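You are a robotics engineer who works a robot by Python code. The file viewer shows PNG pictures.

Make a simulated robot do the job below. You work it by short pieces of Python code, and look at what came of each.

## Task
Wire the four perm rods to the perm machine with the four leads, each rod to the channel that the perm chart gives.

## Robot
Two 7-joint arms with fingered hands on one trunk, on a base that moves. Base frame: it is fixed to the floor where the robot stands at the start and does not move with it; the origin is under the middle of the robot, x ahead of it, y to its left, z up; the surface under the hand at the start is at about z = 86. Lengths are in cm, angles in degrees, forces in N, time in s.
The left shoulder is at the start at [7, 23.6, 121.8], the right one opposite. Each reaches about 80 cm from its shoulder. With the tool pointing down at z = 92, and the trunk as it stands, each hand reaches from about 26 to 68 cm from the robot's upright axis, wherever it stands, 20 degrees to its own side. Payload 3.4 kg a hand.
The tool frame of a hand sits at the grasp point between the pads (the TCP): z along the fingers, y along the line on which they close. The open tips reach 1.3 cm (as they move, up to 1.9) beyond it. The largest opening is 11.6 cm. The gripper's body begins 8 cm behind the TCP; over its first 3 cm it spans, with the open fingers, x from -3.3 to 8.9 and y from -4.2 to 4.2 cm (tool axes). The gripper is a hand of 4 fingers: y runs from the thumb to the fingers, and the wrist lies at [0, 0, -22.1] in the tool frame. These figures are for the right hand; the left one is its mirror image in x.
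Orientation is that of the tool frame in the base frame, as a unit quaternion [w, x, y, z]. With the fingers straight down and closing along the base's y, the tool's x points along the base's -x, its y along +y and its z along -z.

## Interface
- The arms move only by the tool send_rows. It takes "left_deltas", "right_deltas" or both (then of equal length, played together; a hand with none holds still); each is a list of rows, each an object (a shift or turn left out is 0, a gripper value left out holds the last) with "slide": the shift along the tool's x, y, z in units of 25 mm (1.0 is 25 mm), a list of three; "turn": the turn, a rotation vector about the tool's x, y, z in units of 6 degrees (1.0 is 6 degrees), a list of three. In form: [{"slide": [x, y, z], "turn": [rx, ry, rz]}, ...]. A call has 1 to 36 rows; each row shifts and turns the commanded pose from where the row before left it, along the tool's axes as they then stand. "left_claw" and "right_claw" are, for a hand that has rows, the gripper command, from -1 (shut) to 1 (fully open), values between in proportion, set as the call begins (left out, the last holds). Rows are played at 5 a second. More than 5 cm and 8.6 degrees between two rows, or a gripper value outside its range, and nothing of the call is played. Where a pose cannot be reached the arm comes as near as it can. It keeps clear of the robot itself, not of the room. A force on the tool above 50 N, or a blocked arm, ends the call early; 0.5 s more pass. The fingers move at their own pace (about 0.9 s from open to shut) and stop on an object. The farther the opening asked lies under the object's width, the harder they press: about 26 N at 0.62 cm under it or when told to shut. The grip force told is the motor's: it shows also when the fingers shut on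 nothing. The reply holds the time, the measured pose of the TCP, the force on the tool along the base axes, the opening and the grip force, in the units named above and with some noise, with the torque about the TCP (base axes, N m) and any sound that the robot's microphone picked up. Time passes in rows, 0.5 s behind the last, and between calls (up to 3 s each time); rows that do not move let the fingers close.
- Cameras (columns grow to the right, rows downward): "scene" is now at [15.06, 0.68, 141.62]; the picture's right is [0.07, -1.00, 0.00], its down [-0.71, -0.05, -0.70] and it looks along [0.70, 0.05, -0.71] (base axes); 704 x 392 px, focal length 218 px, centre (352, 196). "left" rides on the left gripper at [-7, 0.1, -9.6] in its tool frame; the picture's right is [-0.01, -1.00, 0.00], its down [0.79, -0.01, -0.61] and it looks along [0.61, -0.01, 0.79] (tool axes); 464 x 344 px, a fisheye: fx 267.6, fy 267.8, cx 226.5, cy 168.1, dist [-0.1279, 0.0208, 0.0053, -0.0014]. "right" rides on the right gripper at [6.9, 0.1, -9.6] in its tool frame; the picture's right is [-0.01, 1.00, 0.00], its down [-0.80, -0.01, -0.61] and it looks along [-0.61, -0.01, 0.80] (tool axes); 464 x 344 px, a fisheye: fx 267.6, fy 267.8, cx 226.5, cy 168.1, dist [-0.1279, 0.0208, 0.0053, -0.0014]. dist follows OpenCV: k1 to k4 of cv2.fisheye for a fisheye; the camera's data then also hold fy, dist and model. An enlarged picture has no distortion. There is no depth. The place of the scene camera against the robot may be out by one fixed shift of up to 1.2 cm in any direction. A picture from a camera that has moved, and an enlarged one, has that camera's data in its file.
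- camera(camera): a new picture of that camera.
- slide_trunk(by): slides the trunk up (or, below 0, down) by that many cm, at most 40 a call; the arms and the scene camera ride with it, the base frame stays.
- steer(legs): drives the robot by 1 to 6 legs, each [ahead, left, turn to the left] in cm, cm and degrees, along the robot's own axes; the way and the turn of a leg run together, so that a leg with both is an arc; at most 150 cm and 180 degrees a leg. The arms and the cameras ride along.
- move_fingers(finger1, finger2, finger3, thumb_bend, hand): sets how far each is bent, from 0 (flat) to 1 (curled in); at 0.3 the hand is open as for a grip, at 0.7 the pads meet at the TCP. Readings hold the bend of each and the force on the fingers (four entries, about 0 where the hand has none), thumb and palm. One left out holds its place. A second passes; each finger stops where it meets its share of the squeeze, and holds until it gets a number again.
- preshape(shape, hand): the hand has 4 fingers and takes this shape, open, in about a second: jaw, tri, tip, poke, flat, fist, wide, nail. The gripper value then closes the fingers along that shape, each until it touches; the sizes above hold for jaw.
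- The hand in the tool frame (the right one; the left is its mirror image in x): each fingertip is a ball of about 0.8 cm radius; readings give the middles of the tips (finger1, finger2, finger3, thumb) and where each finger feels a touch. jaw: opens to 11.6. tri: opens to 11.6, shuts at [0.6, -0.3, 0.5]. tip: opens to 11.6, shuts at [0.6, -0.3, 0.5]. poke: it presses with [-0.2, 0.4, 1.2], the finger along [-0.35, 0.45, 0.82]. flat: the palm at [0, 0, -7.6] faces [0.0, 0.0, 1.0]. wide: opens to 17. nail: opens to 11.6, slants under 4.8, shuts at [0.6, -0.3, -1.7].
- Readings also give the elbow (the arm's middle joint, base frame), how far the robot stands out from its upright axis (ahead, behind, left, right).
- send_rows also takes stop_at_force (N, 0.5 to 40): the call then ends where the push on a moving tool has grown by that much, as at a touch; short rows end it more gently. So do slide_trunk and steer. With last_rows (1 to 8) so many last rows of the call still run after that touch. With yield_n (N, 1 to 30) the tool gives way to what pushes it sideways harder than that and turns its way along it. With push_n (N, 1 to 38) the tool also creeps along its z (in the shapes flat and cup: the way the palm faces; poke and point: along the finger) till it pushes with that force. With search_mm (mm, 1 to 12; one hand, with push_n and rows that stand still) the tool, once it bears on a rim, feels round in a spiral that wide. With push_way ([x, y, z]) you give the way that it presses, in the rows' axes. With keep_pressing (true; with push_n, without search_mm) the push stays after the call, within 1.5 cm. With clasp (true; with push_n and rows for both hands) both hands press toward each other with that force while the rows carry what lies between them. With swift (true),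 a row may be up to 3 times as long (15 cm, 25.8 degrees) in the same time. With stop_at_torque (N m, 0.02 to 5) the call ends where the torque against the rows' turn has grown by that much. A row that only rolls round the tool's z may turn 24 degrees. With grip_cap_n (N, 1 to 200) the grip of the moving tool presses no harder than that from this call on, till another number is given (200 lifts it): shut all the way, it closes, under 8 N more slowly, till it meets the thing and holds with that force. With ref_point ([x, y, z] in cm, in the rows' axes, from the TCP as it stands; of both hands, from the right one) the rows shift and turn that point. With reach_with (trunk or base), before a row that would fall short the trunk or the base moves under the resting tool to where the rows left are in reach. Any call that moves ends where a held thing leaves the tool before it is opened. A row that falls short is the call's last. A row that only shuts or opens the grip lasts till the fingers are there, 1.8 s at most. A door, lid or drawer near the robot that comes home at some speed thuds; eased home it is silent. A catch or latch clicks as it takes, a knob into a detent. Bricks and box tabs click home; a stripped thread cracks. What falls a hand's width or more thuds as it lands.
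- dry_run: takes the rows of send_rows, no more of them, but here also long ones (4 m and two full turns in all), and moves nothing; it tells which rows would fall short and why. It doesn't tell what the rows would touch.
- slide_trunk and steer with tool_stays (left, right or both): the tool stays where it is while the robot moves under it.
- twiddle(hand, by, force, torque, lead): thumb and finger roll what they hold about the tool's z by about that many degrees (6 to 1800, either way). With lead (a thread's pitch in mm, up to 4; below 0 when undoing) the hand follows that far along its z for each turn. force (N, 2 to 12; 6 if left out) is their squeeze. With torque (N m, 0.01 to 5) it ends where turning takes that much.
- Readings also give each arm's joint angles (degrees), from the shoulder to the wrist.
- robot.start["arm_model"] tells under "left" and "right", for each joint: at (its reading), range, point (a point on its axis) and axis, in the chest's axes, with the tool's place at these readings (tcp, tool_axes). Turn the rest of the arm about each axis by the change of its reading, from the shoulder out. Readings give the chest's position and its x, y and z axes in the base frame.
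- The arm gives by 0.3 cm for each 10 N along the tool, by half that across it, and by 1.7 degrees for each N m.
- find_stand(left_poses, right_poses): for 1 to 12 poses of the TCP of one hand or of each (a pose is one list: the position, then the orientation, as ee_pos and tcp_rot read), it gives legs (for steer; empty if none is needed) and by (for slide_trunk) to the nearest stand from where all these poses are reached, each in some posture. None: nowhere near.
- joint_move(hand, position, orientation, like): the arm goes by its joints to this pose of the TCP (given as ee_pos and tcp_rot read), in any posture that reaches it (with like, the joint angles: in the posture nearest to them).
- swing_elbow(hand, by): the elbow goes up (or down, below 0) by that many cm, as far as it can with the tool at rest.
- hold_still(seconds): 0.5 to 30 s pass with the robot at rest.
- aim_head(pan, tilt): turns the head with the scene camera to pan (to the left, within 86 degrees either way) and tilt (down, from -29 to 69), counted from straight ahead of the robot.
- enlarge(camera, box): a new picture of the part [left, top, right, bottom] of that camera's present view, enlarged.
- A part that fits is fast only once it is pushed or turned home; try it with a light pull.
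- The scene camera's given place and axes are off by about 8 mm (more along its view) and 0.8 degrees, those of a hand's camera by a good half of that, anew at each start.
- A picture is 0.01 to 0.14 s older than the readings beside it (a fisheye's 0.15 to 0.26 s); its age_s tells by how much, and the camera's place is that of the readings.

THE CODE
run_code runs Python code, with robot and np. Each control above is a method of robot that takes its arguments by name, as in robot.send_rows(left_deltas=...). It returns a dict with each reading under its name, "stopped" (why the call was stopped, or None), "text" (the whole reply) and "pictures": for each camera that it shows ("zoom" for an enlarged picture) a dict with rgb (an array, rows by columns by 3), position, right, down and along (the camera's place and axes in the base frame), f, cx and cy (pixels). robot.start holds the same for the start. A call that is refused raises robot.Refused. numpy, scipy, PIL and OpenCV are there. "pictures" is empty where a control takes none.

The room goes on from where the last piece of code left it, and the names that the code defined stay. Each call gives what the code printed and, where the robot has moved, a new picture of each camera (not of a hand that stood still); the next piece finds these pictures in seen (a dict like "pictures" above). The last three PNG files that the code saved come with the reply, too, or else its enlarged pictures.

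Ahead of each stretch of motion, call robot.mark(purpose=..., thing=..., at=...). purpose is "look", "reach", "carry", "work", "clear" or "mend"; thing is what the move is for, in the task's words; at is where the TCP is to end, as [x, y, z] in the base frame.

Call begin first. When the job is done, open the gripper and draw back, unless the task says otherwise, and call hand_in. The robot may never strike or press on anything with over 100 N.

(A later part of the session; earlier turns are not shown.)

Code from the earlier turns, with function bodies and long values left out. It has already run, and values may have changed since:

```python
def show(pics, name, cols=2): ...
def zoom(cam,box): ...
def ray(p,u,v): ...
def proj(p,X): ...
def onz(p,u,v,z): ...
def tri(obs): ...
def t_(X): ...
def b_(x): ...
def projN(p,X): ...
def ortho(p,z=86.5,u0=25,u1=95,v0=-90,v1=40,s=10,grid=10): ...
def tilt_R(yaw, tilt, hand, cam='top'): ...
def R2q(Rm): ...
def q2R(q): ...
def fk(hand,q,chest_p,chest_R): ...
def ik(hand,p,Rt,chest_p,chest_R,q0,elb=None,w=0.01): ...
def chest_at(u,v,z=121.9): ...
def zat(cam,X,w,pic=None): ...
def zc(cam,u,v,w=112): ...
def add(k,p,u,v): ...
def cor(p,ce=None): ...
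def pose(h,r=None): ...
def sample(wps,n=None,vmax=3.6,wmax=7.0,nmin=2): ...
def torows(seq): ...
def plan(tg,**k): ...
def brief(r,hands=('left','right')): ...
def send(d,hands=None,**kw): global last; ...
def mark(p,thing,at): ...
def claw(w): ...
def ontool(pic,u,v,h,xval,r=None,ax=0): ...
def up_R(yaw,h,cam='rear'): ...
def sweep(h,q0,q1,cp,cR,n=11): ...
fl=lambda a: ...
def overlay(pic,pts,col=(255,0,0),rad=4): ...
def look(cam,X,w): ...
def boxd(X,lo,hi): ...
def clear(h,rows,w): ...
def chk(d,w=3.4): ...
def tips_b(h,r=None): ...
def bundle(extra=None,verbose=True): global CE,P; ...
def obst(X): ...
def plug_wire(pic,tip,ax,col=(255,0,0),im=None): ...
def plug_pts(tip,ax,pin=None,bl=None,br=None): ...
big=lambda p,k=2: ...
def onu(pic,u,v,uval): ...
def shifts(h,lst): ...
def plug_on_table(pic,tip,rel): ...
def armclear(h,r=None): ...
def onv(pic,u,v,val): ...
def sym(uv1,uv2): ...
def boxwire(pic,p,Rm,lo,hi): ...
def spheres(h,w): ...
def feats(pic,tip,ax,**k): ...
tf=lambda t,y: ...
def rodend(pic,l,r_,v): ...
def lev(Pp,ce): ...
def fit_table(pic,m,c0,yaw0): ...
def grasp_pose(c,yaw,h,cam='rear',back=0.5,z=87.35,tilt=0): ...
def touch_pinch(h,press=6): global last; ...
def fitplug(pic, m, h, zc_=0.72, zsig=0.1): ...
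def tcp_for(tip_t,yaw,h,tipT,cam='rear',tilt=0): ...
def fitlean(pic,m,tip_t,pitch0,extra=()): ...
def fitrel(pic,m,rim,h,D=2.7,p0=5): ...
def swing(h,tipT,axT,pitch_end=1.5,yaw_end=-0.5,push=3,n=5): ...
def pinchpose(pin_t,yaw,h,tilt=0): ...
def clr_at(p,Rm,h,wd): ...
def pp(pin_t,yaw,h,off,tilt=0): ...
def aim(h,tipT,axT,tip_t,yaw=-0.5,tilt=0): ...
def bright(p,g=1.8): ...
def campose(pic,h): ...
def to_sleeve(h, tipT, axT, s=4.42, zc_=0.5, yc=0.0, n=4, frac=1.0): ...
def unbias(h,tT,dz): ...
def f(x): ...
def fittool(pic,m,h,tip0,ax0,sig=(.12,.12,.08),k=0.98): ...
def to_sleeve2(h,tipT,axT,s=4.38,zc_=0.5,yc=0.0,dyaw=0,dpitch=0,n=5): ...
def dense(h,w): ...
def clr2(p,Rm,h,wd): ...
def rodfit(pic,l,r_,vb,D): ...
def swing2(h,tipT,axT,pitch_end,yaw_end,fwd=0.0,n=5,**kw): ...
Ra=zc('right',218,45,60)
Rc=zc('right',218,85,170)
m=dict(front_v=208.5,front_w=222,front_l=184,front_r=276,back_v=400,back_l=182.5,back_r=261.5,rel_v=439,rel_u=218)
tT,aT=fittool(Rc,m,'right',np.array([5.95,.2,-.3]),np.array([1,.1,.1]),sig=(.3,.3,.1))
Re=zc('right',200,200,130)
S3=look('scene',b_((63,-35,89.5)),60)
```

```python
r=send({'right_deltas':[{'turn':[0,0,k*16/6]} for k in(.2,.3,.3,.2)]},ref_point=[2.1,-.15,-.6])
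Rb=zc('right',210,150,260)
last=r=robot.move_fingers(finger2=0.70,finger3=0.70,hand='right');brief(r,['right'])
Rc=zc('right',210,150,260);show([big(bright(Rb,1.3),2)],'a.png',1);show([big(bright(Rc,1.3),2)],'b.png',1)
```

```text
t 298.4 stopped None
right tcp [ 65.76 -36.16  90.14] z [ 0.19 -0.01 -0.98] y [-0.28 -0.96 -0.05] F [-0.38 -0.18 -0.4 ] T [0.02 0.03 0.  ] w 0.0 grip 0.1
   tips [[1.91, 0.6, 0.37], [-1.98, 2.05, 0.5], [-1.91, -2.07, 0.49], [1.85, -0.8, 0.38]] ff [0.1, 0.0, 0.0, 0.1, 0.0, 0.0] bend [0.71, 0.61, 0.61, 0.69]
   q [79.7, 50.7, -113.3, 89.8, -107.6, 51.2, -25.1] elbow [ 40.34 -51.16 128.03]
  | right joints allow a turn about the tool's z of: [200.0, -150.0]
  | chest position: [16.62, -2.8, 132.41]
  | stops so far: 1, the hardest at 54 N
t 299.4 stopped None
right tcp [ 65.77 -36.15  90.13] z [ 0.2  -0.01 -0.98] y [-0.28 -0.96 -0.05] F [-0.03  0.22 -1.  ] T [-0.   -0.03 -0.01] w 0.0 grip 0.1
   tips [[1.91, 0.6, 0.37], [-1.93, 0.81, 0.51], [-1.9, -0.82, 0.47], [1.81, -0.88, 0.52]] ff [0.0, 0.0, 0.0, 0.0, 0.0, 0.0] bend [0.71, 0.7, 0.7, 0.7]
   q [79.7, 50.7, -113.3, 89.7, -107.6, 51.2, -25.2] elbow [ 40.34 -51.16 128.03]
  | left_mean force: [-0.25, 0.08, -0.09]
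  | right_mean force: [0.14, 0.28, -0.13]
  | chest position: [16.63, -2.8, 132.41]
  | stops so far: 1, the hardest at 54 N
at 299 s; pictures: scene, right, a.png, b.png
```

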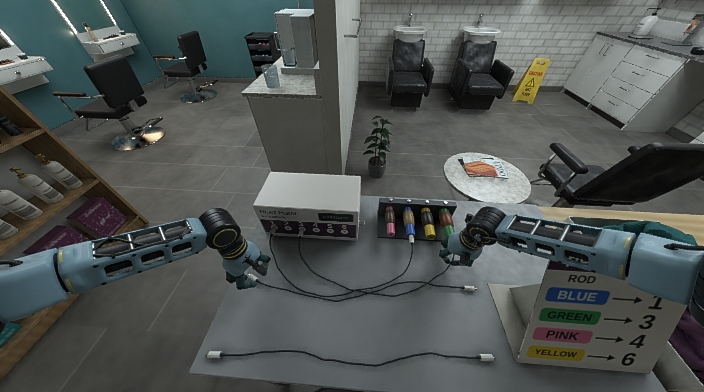

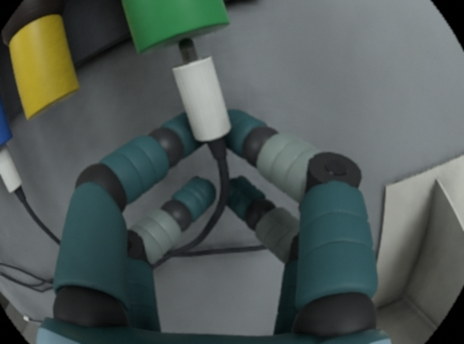

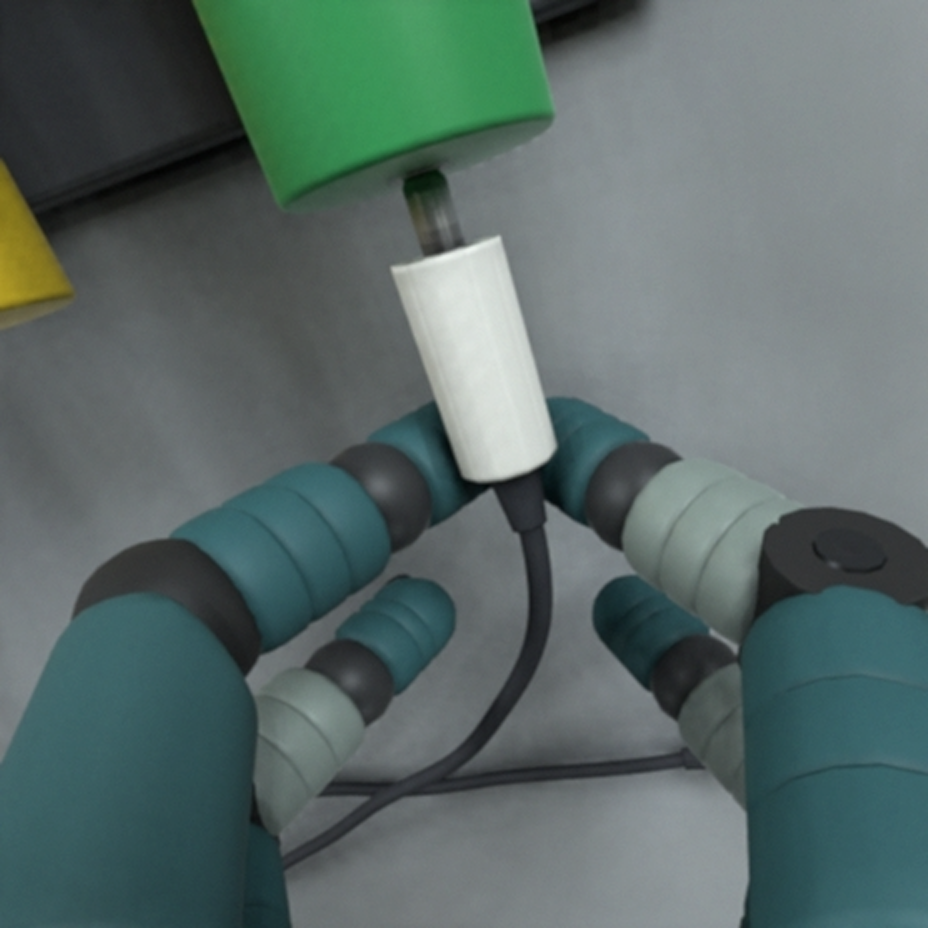

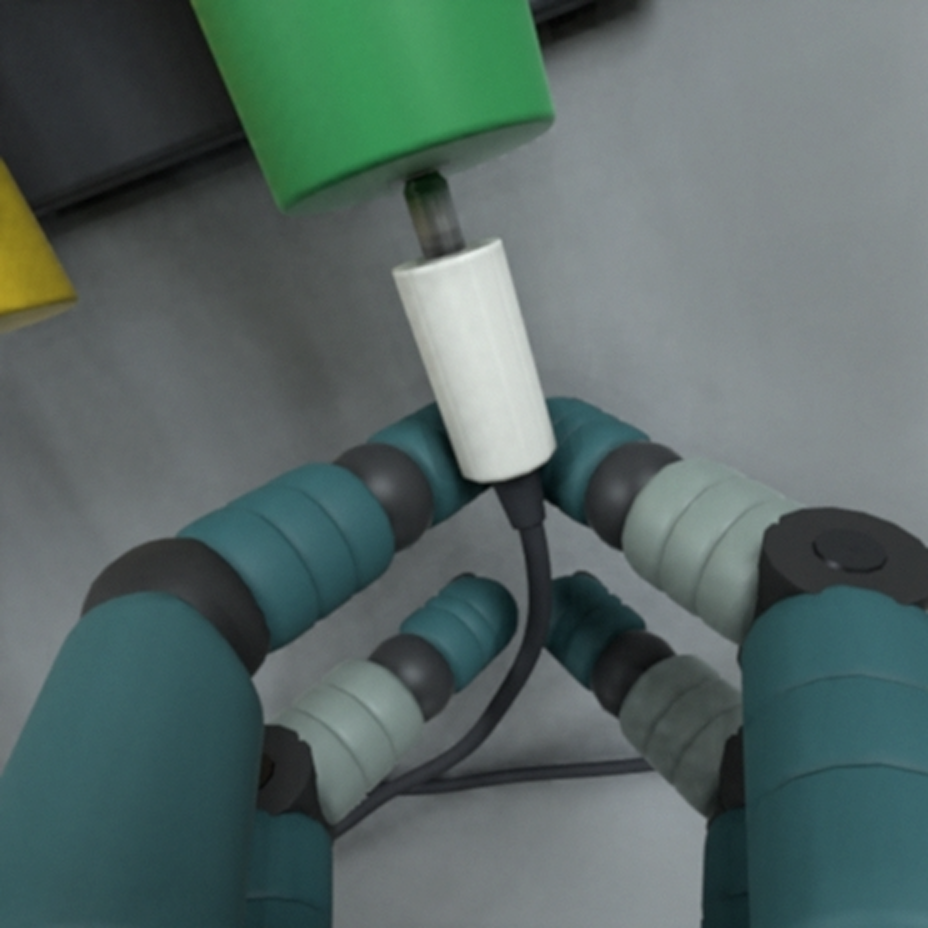

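```python
last=r=robot.move_fingers(finger1=0.635,thumb_bend=0.635,hand='right');brief(r,['right'])
Rc=zc('right',210,150,260);show([big(bright(Rc,1.3),2)],'b.png',1)
```

```text
t 300.3 stopped None
right tcp [ 65.85 -36.19  90.01] z [ 0.2  -0.01 -0.98] y [-0.28 -0.96 -0.05] F [ 0.29  0.53 -0.3 ] T [ 0.02 -0.03 -0.01] w 2.15 grip 0.0
   tips [[1.93, 1.8, 0.44], [-1.93, 0.81, 0.51], [-1.9, -0.82, 0.47], [1.72, -1.95, 0.45]] ff [0.0, 0.0, 0.0, 0.0, 0.0, 0.0] bend [0.63, 0.7, 0.7, 0.64]
   q [79.6, 50.6, -113.3, 89.6, -107.6, 51.1, -25.2] elbow [ 40.32 -50.83 127.89]
  | left_mean force: [-0.01, 0.01, -0.26]
  | right_mean force: [0.02, -0.11, -0.23]
  | chest position: [16.63, -2.81, 132.41]
  | stops so far: 1, the hardest at 54 N
at 300 s; pictures: scene, right, b.png
```

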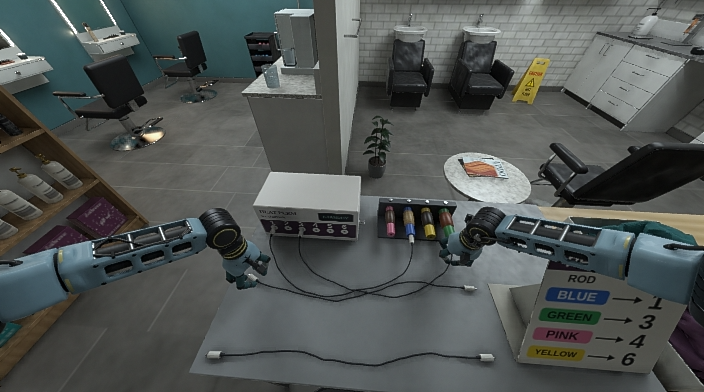

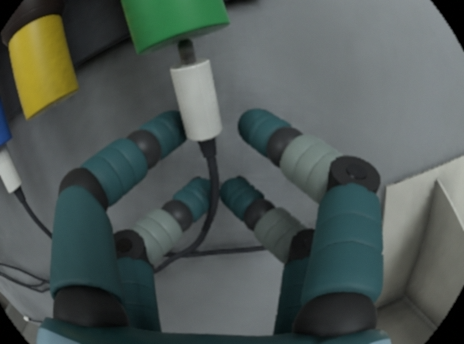

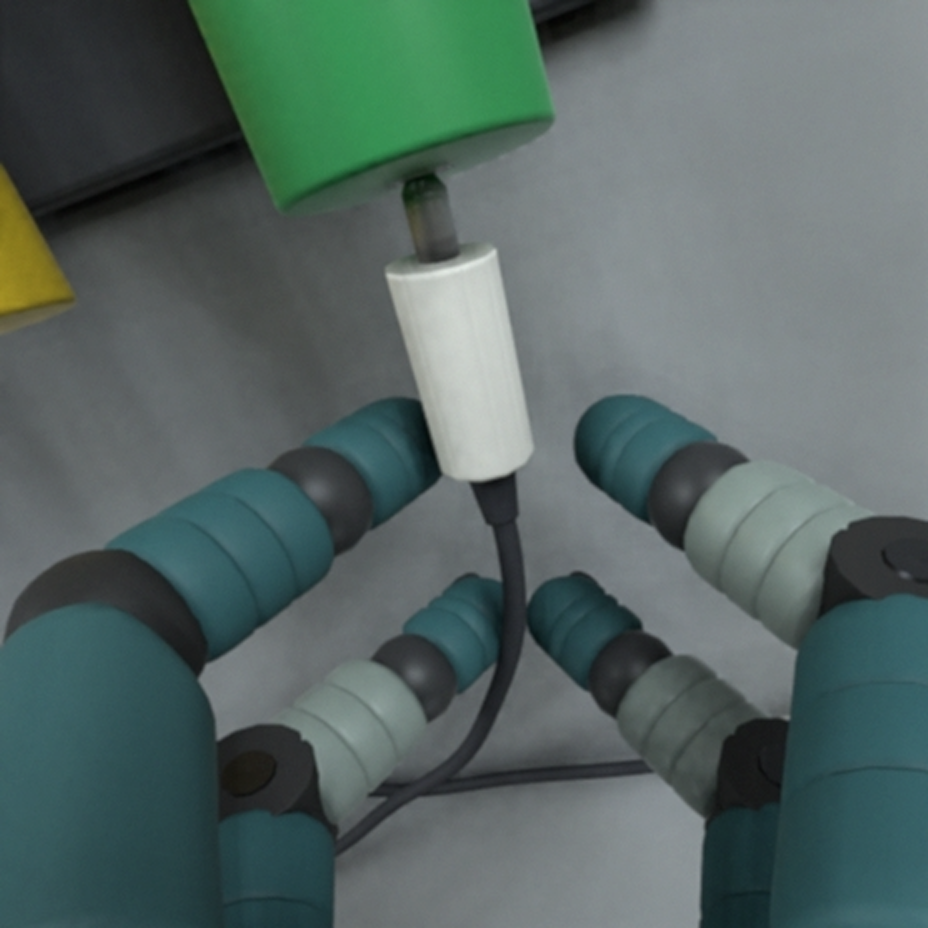

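```python
Ra=zc('right',190,50,60);show([big(bright(Ra,1.6),2)],'a.png',1)
Rc=zc('right',200,95,170);show([big(Rc,2)],'b.png',1)
```

```text
at 303 s; pictures: a.png, b.png
```

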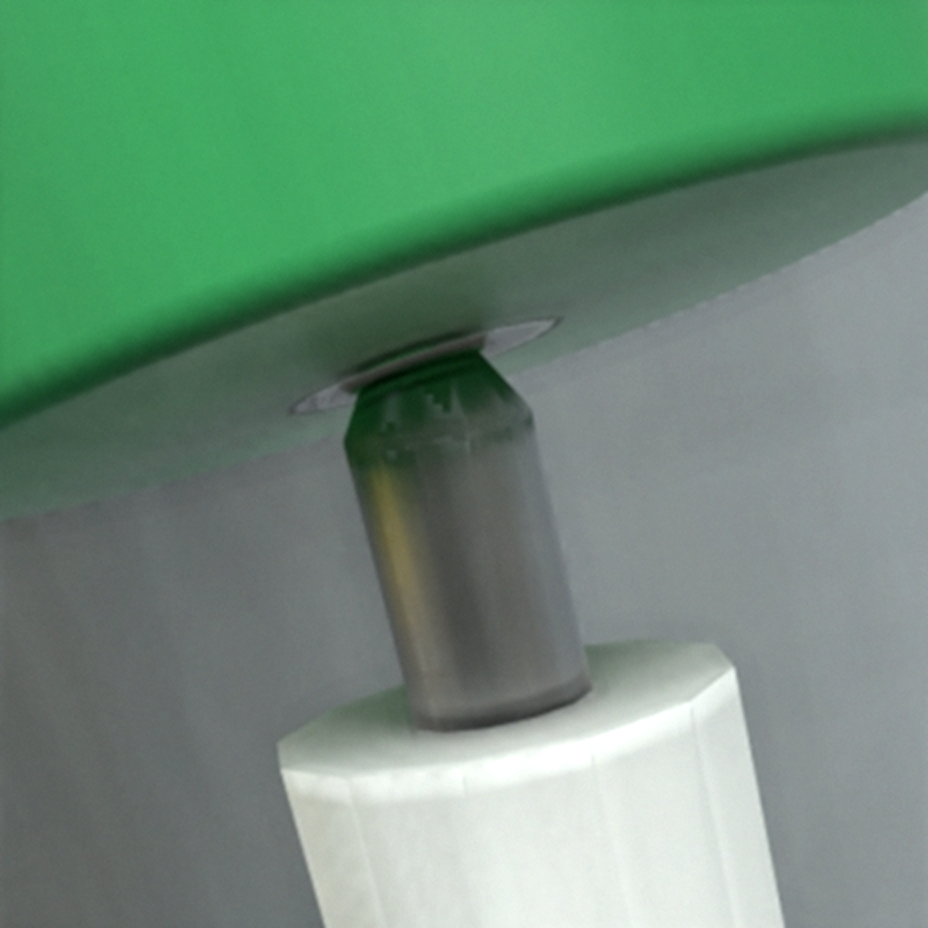

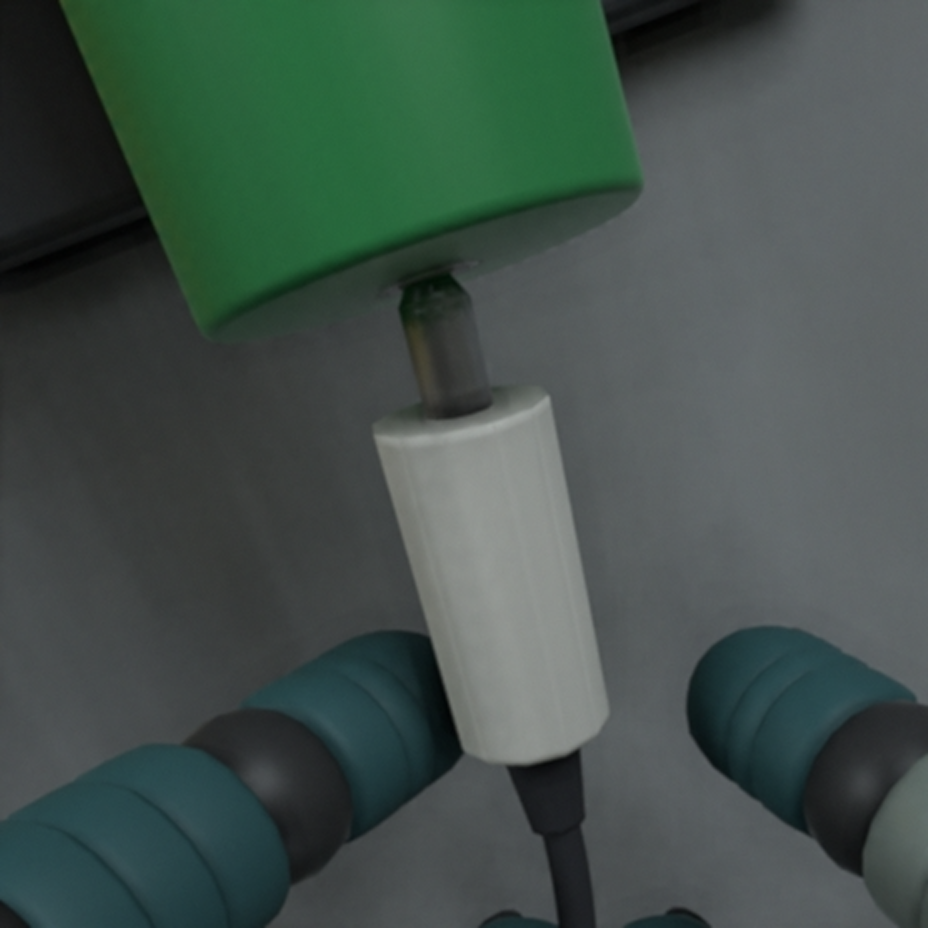

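```python
m=dict(front_v=192.5,front_w=221,front_l=186.5,front_r=275.5,back_v=383,back_l=231,back_r=304.5,rel_v=418,rel_u=279)
tT,aT=fittool(Rc,m,'right',np.array([5.7,-1.0,-.3]),np.array([1,-.15,.05]),sig=(.4,.4,.12))
r=send({'right_deltas':shifts('right',[(.1,0,0)]*4)})
Ra=zc('right',190,50,60);show([big(bright(Ra,1.6),2)],'a.png',1)
Rc=zc('right',200,95,170);show([big(Rc,2)],'b.png',1)
```

```text
tipT [ 5.74 -0.84 -0.42] axT [ 0.99 -0.14  0.03] world pitch 9.4 yaw -8.3 res [ 1.  -0.8  0.2 -0.5  0.6 -0.   0.5 -0.9 -0.2  0.1  0.4 -1. ]
  tip [ 71.33 -36.81  91.43] sleeve in tool [ 1.49 -0.21 -0.55] sleeve [ 67.13 -36.19  90.72]
t 304.5 stopped None
right tcp [ 66.23 -36.17  89.98] z [ 0.2  -0.01 -0.98] y [-0.28 -0.96 -0.05] F [ 0.06 -0.44  0.5 ] T [-0.03 -0.03 -0.02] w 2.2 grip 0.1
   tips [[1.93, 1.8, 0.44], [-1.93, 0.81, 0.51], [-1.9, -0.82, 0.47], [1.72, -1.95, 0.45]] ff [0.0, 0.0, 0.0, 0.0, 0.1, 0.0] bend [0.63, 0.7, 0.7, 0.63]
   q [79.5, 50.0, -113.1, 88.6, -107.1, 51.1, -25.8] elbow [ 40.68 -51.3  127.94]
  | right joints allow a turn about the tool's z of: [200.0, -150.0]
  | chest position: [16.64, -2.8, 132.41]
  | stops so far: 1, the hardest at 54 N
at 305 s; pictures: scene, right, fit.png, a.png, b.png
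```

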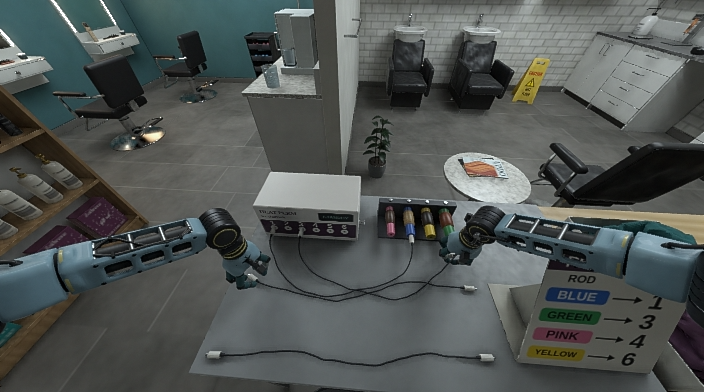

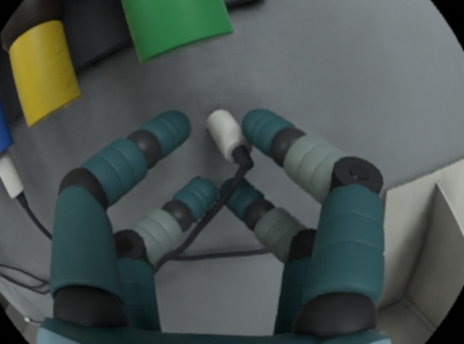

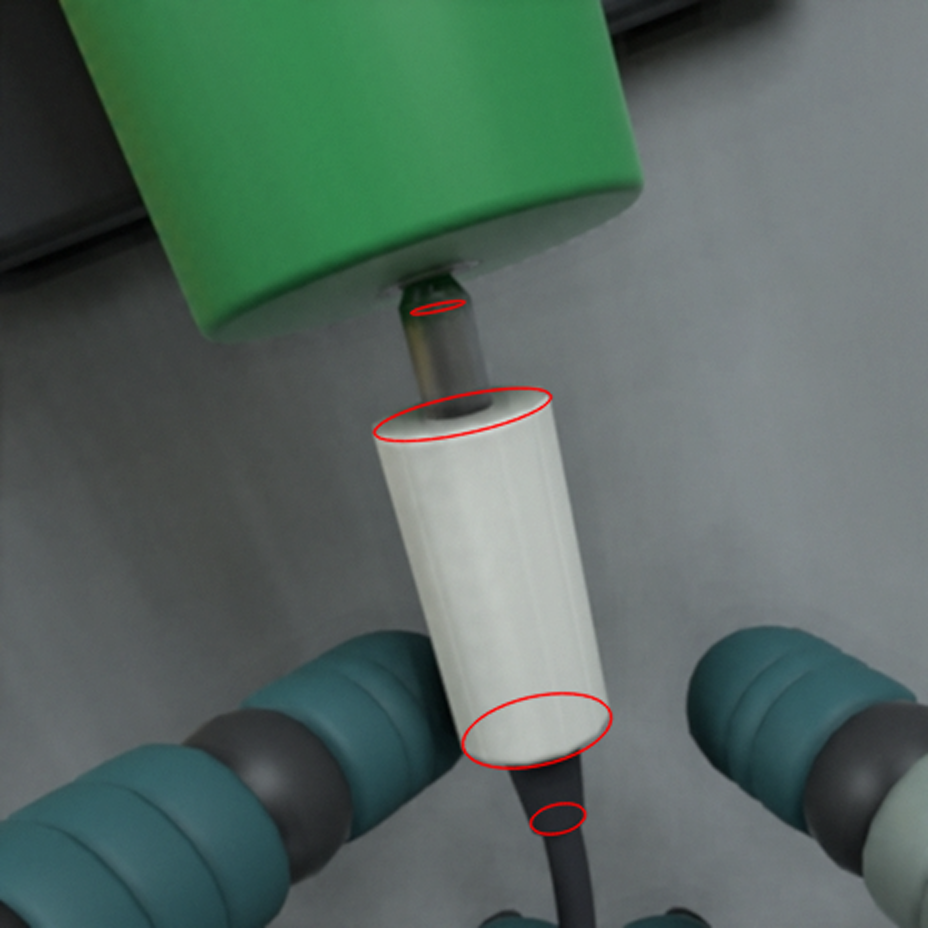

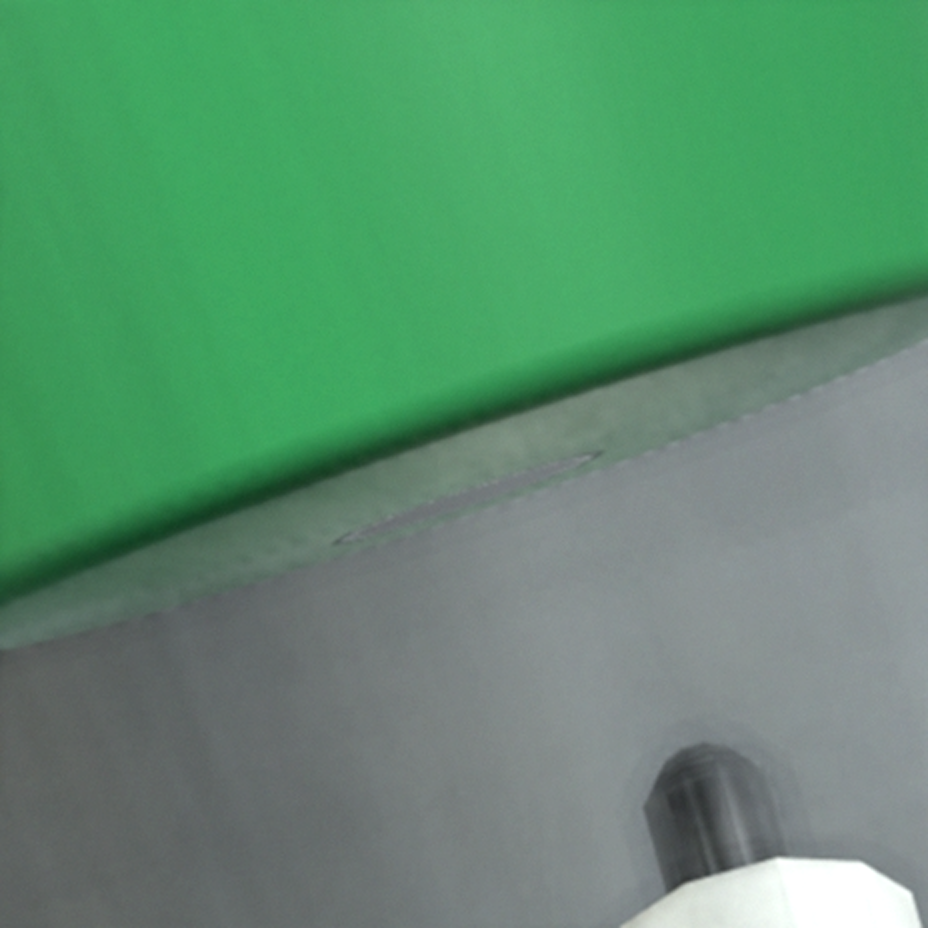

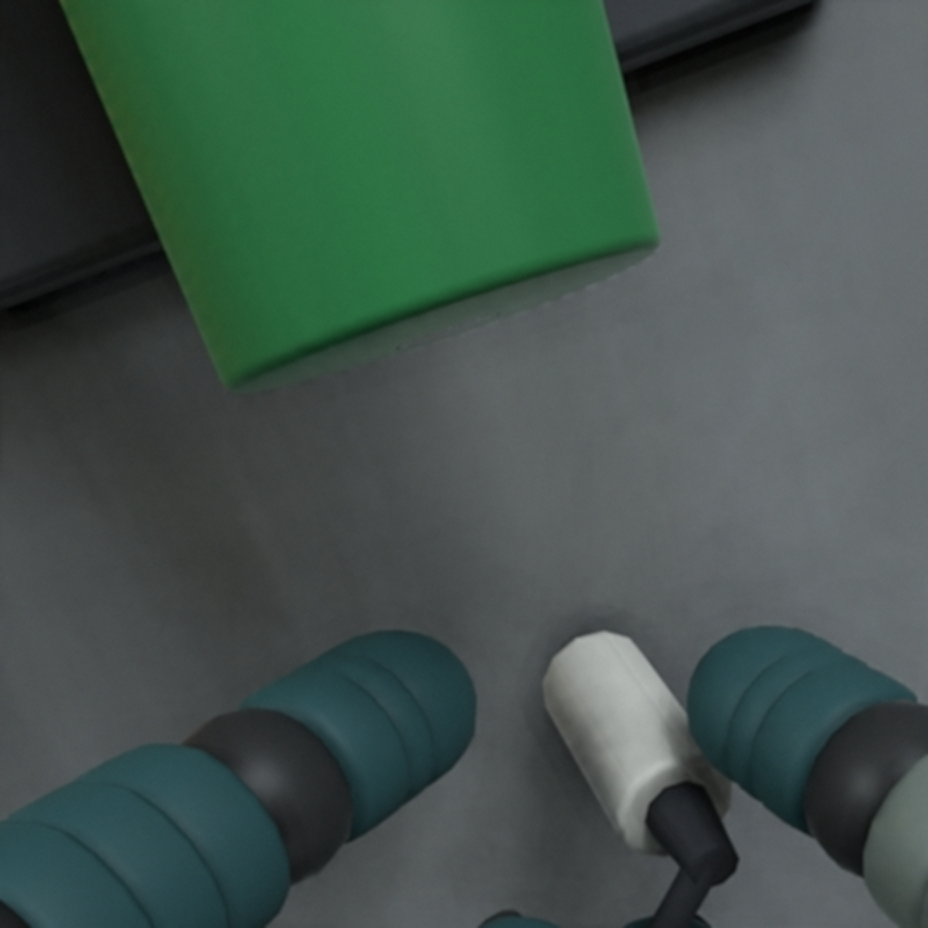

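```python
Rc=zc('right',222,165,170);show([big(bright(Rc,1.4),2)],'b.png',1)
S3=look('scene',b_((64,-35,88.5)),75);show([big(bright(S3,1.5),2)],'a.png',1)
```

```text
at 305 s; pictures: b.png, a.png
```

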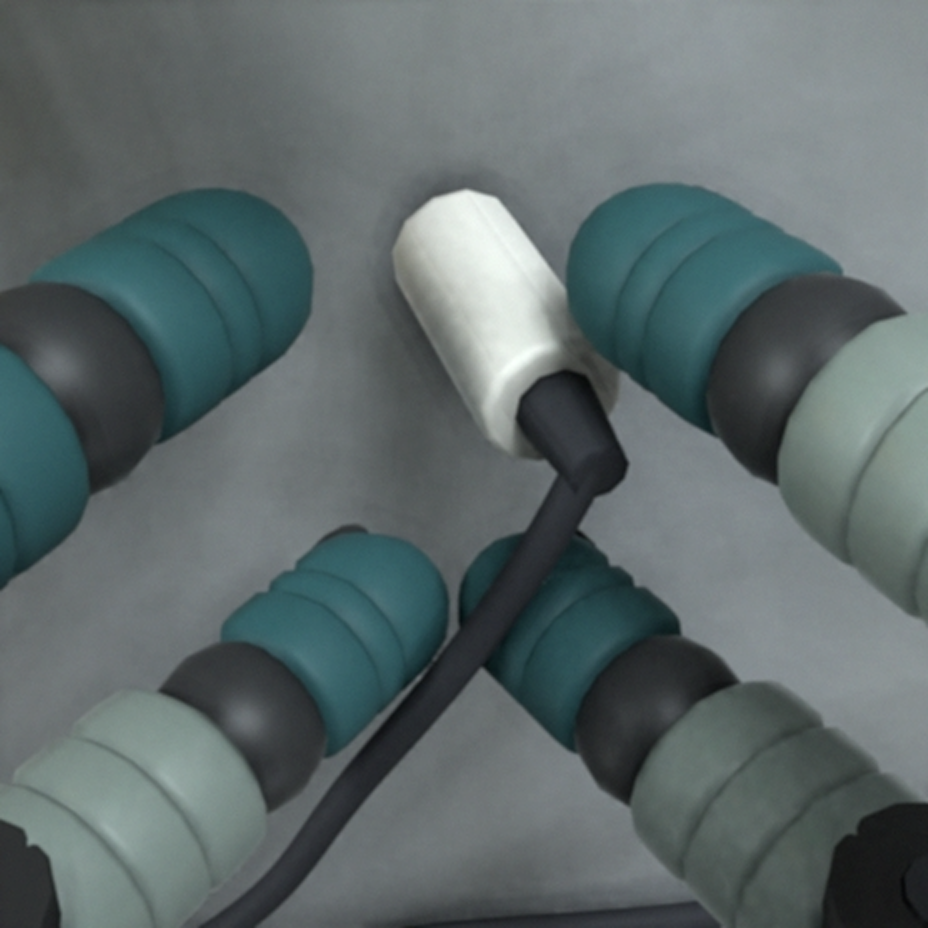

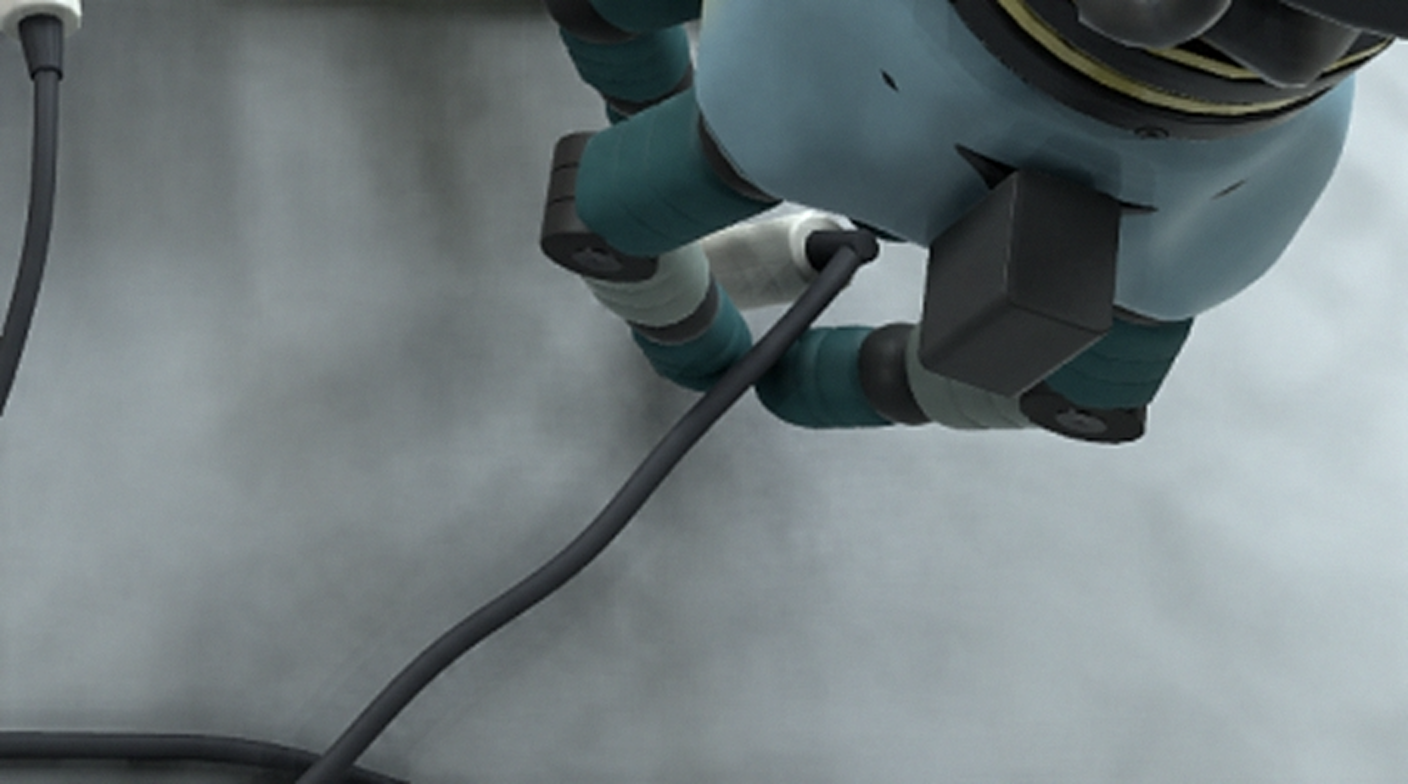

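```python
p0,R0=pose('right')
w=[(p0+b_((-1.9,.35,-.3)),R0),(b_((62.6,-35.4,88.5)),tilt_R(-16,9,'right','top'))]
mark('mend','fallen rod plug of the lead',w[-1][0])
d=plan({'right':w},vmax=.8,wmax=3);chk(d,2.1)
r=send(d);armclear('right')
Rc=zc('right',215,140,240);show([big(bright(Rc,1.3),2)],'b.png',1)
```

```text
right 8 rows; clearance {'rods': (1.8, 'knuckle', 0), 'chart': (7.9, 'wrist', 3), 'table': (0.9, 'tip', 7)}
every row is in reach
t 306.6 stopped None
right tcp [ 62.48 -35.4   88.41] z [ 0.15 -0.04 -0.99] y [-0.28 -0.96  0.  ] F [-0.47  0.16  0.  ] T [-0.04  0.04  0.  ] w 2.21 grip 0.1
   tips [[1.93, 1.8, 0.44], [-1.93, 0.81, 0.51], [-1.9, -0.82, 0.47], [1.72, -1.95, 0.45]] ff [0.0, 0.1, 0.0, 0.1, 0.1, 0.1] bend [0.63, 0.7, 0.7, 0.63]
   q [79.2, 50.4, -116.3, 94.0, -111.7, 52.7, -19.0] elbow [ 40.24 -51.34 127.7 ]
  | right joints allow a turn about the tool's z of: [200.0, -150.0]
  | chest position: [16.62, -2.65, 132.57]
  | stops so far: 1, the hardest at 54 N
forearm axis to chart 8.0
at 307 s; pictures: scene, right, b.png
```

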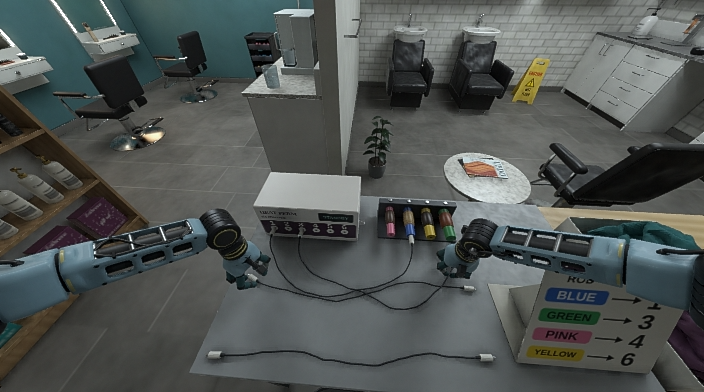

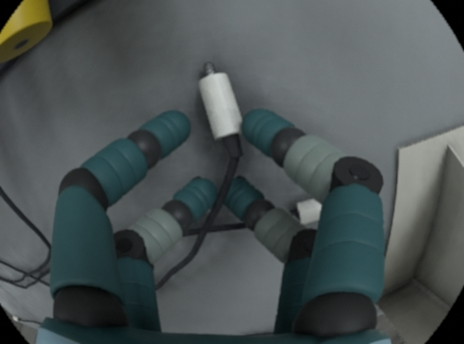

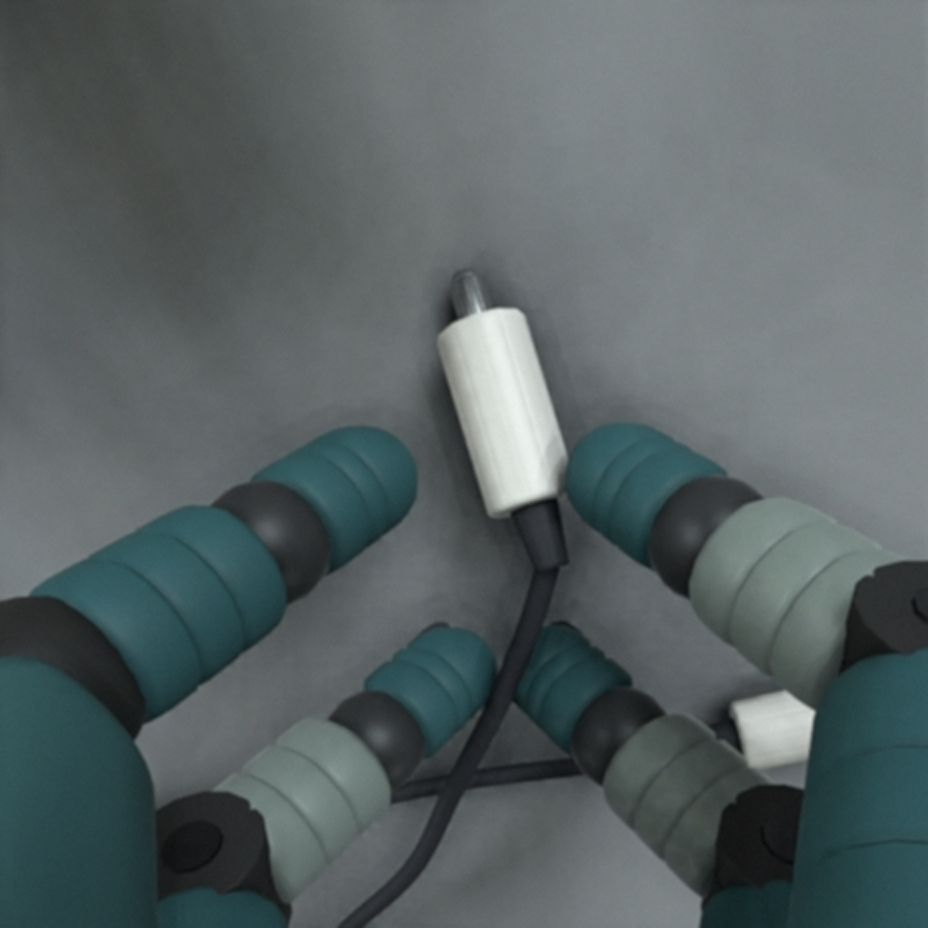

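```python
Rc=zc('right',222,112,130);show([big(bright(Rc,1.2),2)],'b.png',1)
S3=look('scene',b_((64,-36,87.5)),60);show([big(bright(S3,1.5),2)],'a.png',1)
```

```text
at 307 s; pictures: b.png, a.png
```

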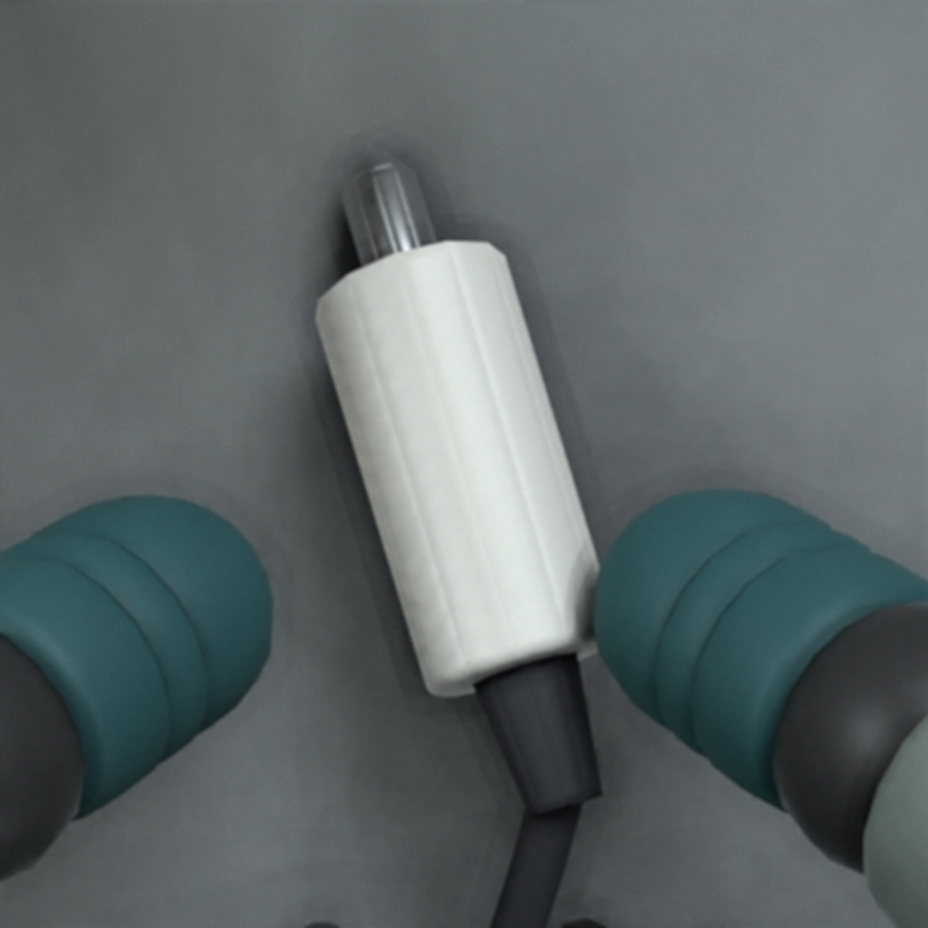

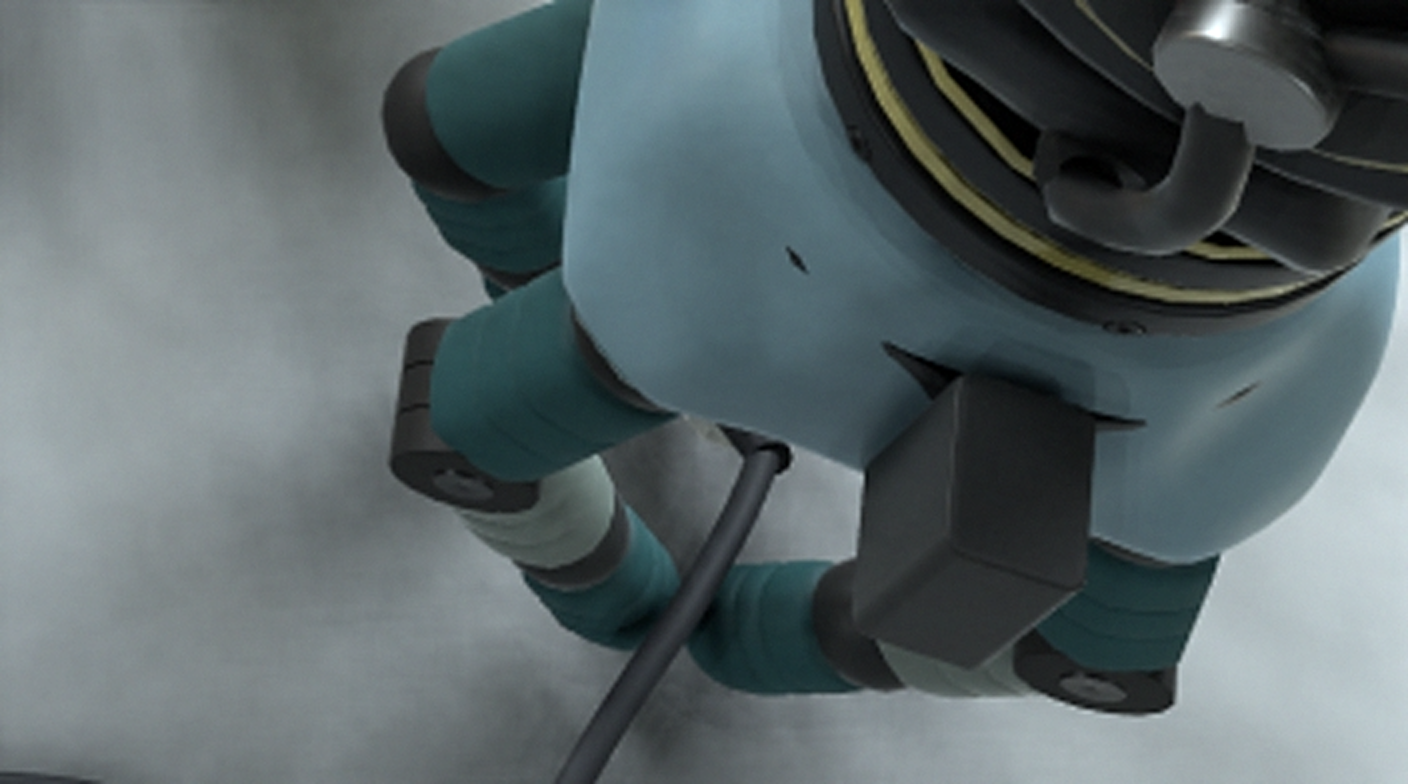

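```python
m=dict(pin_v=79.5,pin_u=189,front_v=120,front_l=157.5,front_r=255,back_v=348.5,back_l=211.5,back_r=305,rel_v=406,rel_u=282)
tT,aT=fittool(Rc,m,'right',np.array([4.7,-.2,2.7]),np.array([.85,-.15,.5]),sig=(1,1,.6))
print('rear face',tT-3.7*aT,'sleeve end',tT-4.7*aT)
```

```text
tipT [ 4.01 -0.29  2.9 ] axT [ 0.78 -0.26  0.58] world pitch -26.3 yaw 0.5 res [-0.1  0.6  0.1  0.1 -1.6 -0.6  0.8  2.1  0.6 -1.9 -0.7 -0.1  0.3]
  tip [ 67.05 -36.41  86.22] sleeve in tool [0.68 0.82 0.42] sleeve [ 63.19 -36.44  88.13]
rear face [1.14 0.67 0.77] sleeve end [0.37 0.93 0.19]
at 307 s; pictures: fit.png
```

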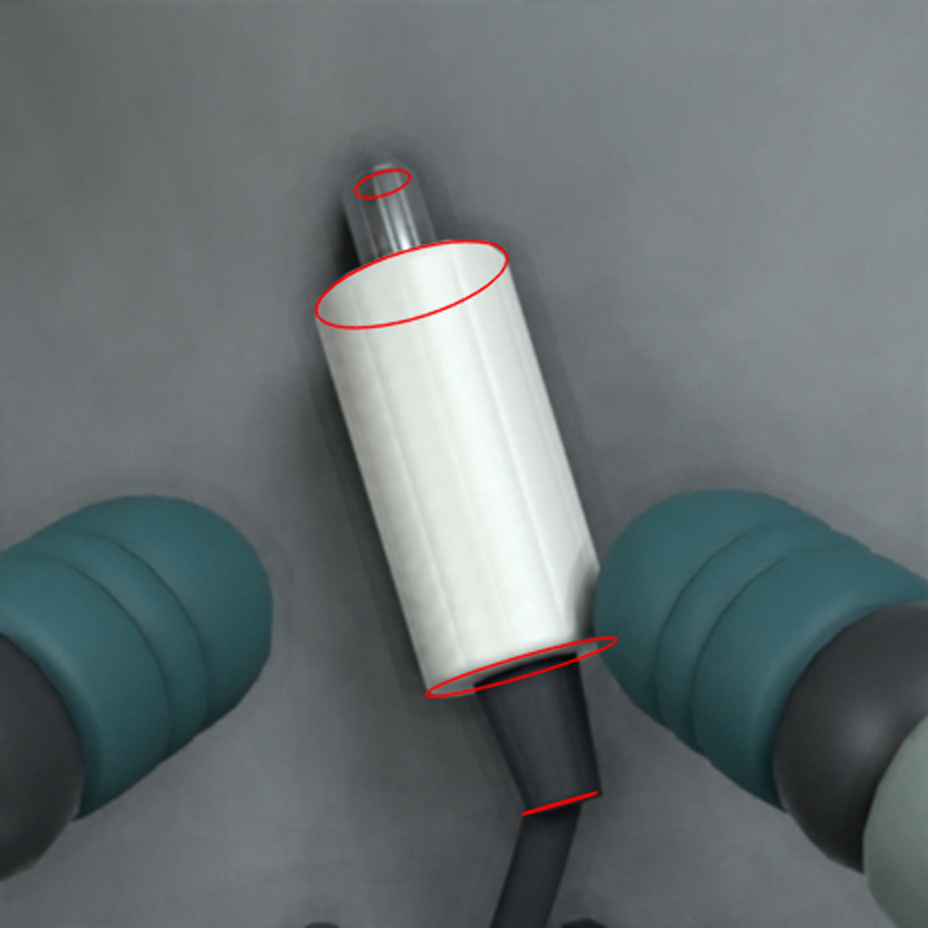

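```python
print({k:v for k,v in last.items() if k not in ('pictures','text')})
r=robot.camera(camera='right'); pr=r['pictures']['right']
from PIL import Image
Image.fromarray(pr['rgb']).resize((928,688),Image.LANCZOS).save('r.png')
z=zc('right',215,110,170)
print(type(z))
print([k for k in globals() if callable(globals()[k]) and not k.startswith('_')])
```

```text
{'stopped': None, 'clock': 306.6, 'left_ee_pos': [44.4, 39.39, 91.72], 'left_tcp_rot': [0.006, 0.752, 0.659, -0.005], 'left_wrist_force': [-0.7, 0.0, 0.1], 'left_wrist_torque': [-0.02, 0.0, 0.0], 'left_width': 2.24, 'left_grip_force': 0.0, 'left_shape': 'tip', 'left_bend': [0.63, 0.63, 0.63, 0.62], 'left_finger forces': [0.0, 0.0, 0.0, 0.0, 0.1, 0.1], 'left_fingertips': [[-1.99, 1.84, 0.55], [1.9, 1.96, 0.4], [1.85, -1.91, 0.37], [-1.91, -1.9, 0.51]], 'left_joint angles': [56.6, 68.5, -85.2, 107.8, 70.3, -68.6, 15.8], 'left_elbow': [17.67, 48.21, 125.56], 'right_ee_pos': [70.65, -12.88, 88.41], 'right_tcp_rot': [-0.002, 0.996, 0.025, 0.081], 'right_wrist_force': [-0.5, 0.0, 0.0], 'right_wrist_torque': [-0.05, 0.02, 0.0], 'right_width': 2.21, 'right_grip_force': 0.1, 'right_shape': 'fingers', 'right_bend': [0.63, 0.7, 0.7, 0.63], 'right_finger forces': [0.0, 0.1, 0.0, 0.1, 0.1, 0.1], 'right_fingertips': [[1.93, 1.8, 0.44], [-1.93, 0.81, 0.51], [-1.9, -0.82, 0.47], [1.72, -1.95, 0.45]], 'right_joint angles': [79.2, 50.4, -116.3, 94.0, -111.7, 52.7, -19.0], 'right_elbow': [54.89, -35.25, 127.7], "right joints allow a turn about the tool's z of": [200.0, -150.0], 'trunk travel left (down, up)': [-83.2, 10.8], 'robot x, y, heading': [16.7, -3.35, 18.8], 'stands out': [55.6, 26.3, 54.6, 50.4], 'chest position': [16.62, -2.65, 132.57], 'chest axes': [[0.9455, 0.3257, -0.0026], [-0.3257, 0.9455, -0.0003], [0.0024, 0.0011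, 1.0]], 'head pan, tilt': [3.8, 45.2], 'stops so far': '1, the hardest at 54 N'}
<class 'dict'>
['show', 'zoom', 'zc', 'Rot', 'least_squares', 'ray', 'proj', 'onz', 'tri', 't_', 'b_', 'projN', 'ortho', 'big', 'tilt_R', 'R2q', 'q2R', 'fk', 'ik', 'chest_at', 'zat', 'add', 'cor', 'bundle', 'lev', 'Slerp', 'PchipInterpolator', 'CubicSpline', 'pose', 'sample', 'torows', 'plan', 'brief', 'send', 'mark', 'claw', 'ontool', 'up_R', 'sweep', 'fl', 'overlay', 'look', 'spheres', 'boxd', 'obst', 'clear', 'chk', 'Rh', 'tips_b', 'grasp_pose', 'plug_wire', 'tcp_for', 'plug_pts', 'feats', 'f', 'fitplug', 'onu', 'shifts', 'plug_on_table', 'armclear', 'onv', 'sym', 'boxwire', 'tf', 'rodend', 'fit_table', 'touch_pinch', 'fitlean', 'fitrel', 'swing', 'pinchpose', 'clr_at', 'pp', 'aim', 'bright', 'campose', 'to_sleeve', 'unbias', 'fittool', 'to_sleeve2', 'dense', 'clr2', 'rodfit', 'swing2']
at 307 s; pictures: r.png
```

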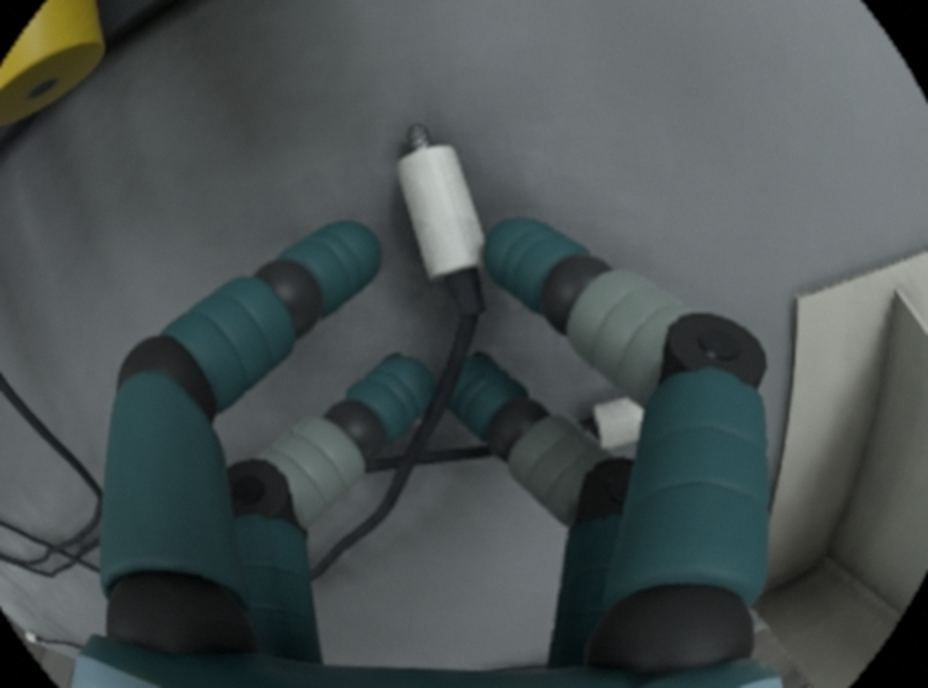

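```python
r=robot.camera(camera='scene'); sc=r['pictures']['scene']
Image.fromarray(sc['rgb']).resize((1408,784),Image.LANCZOS).save('s.png')
```

```text
at 307 s; pictures: s.png
```

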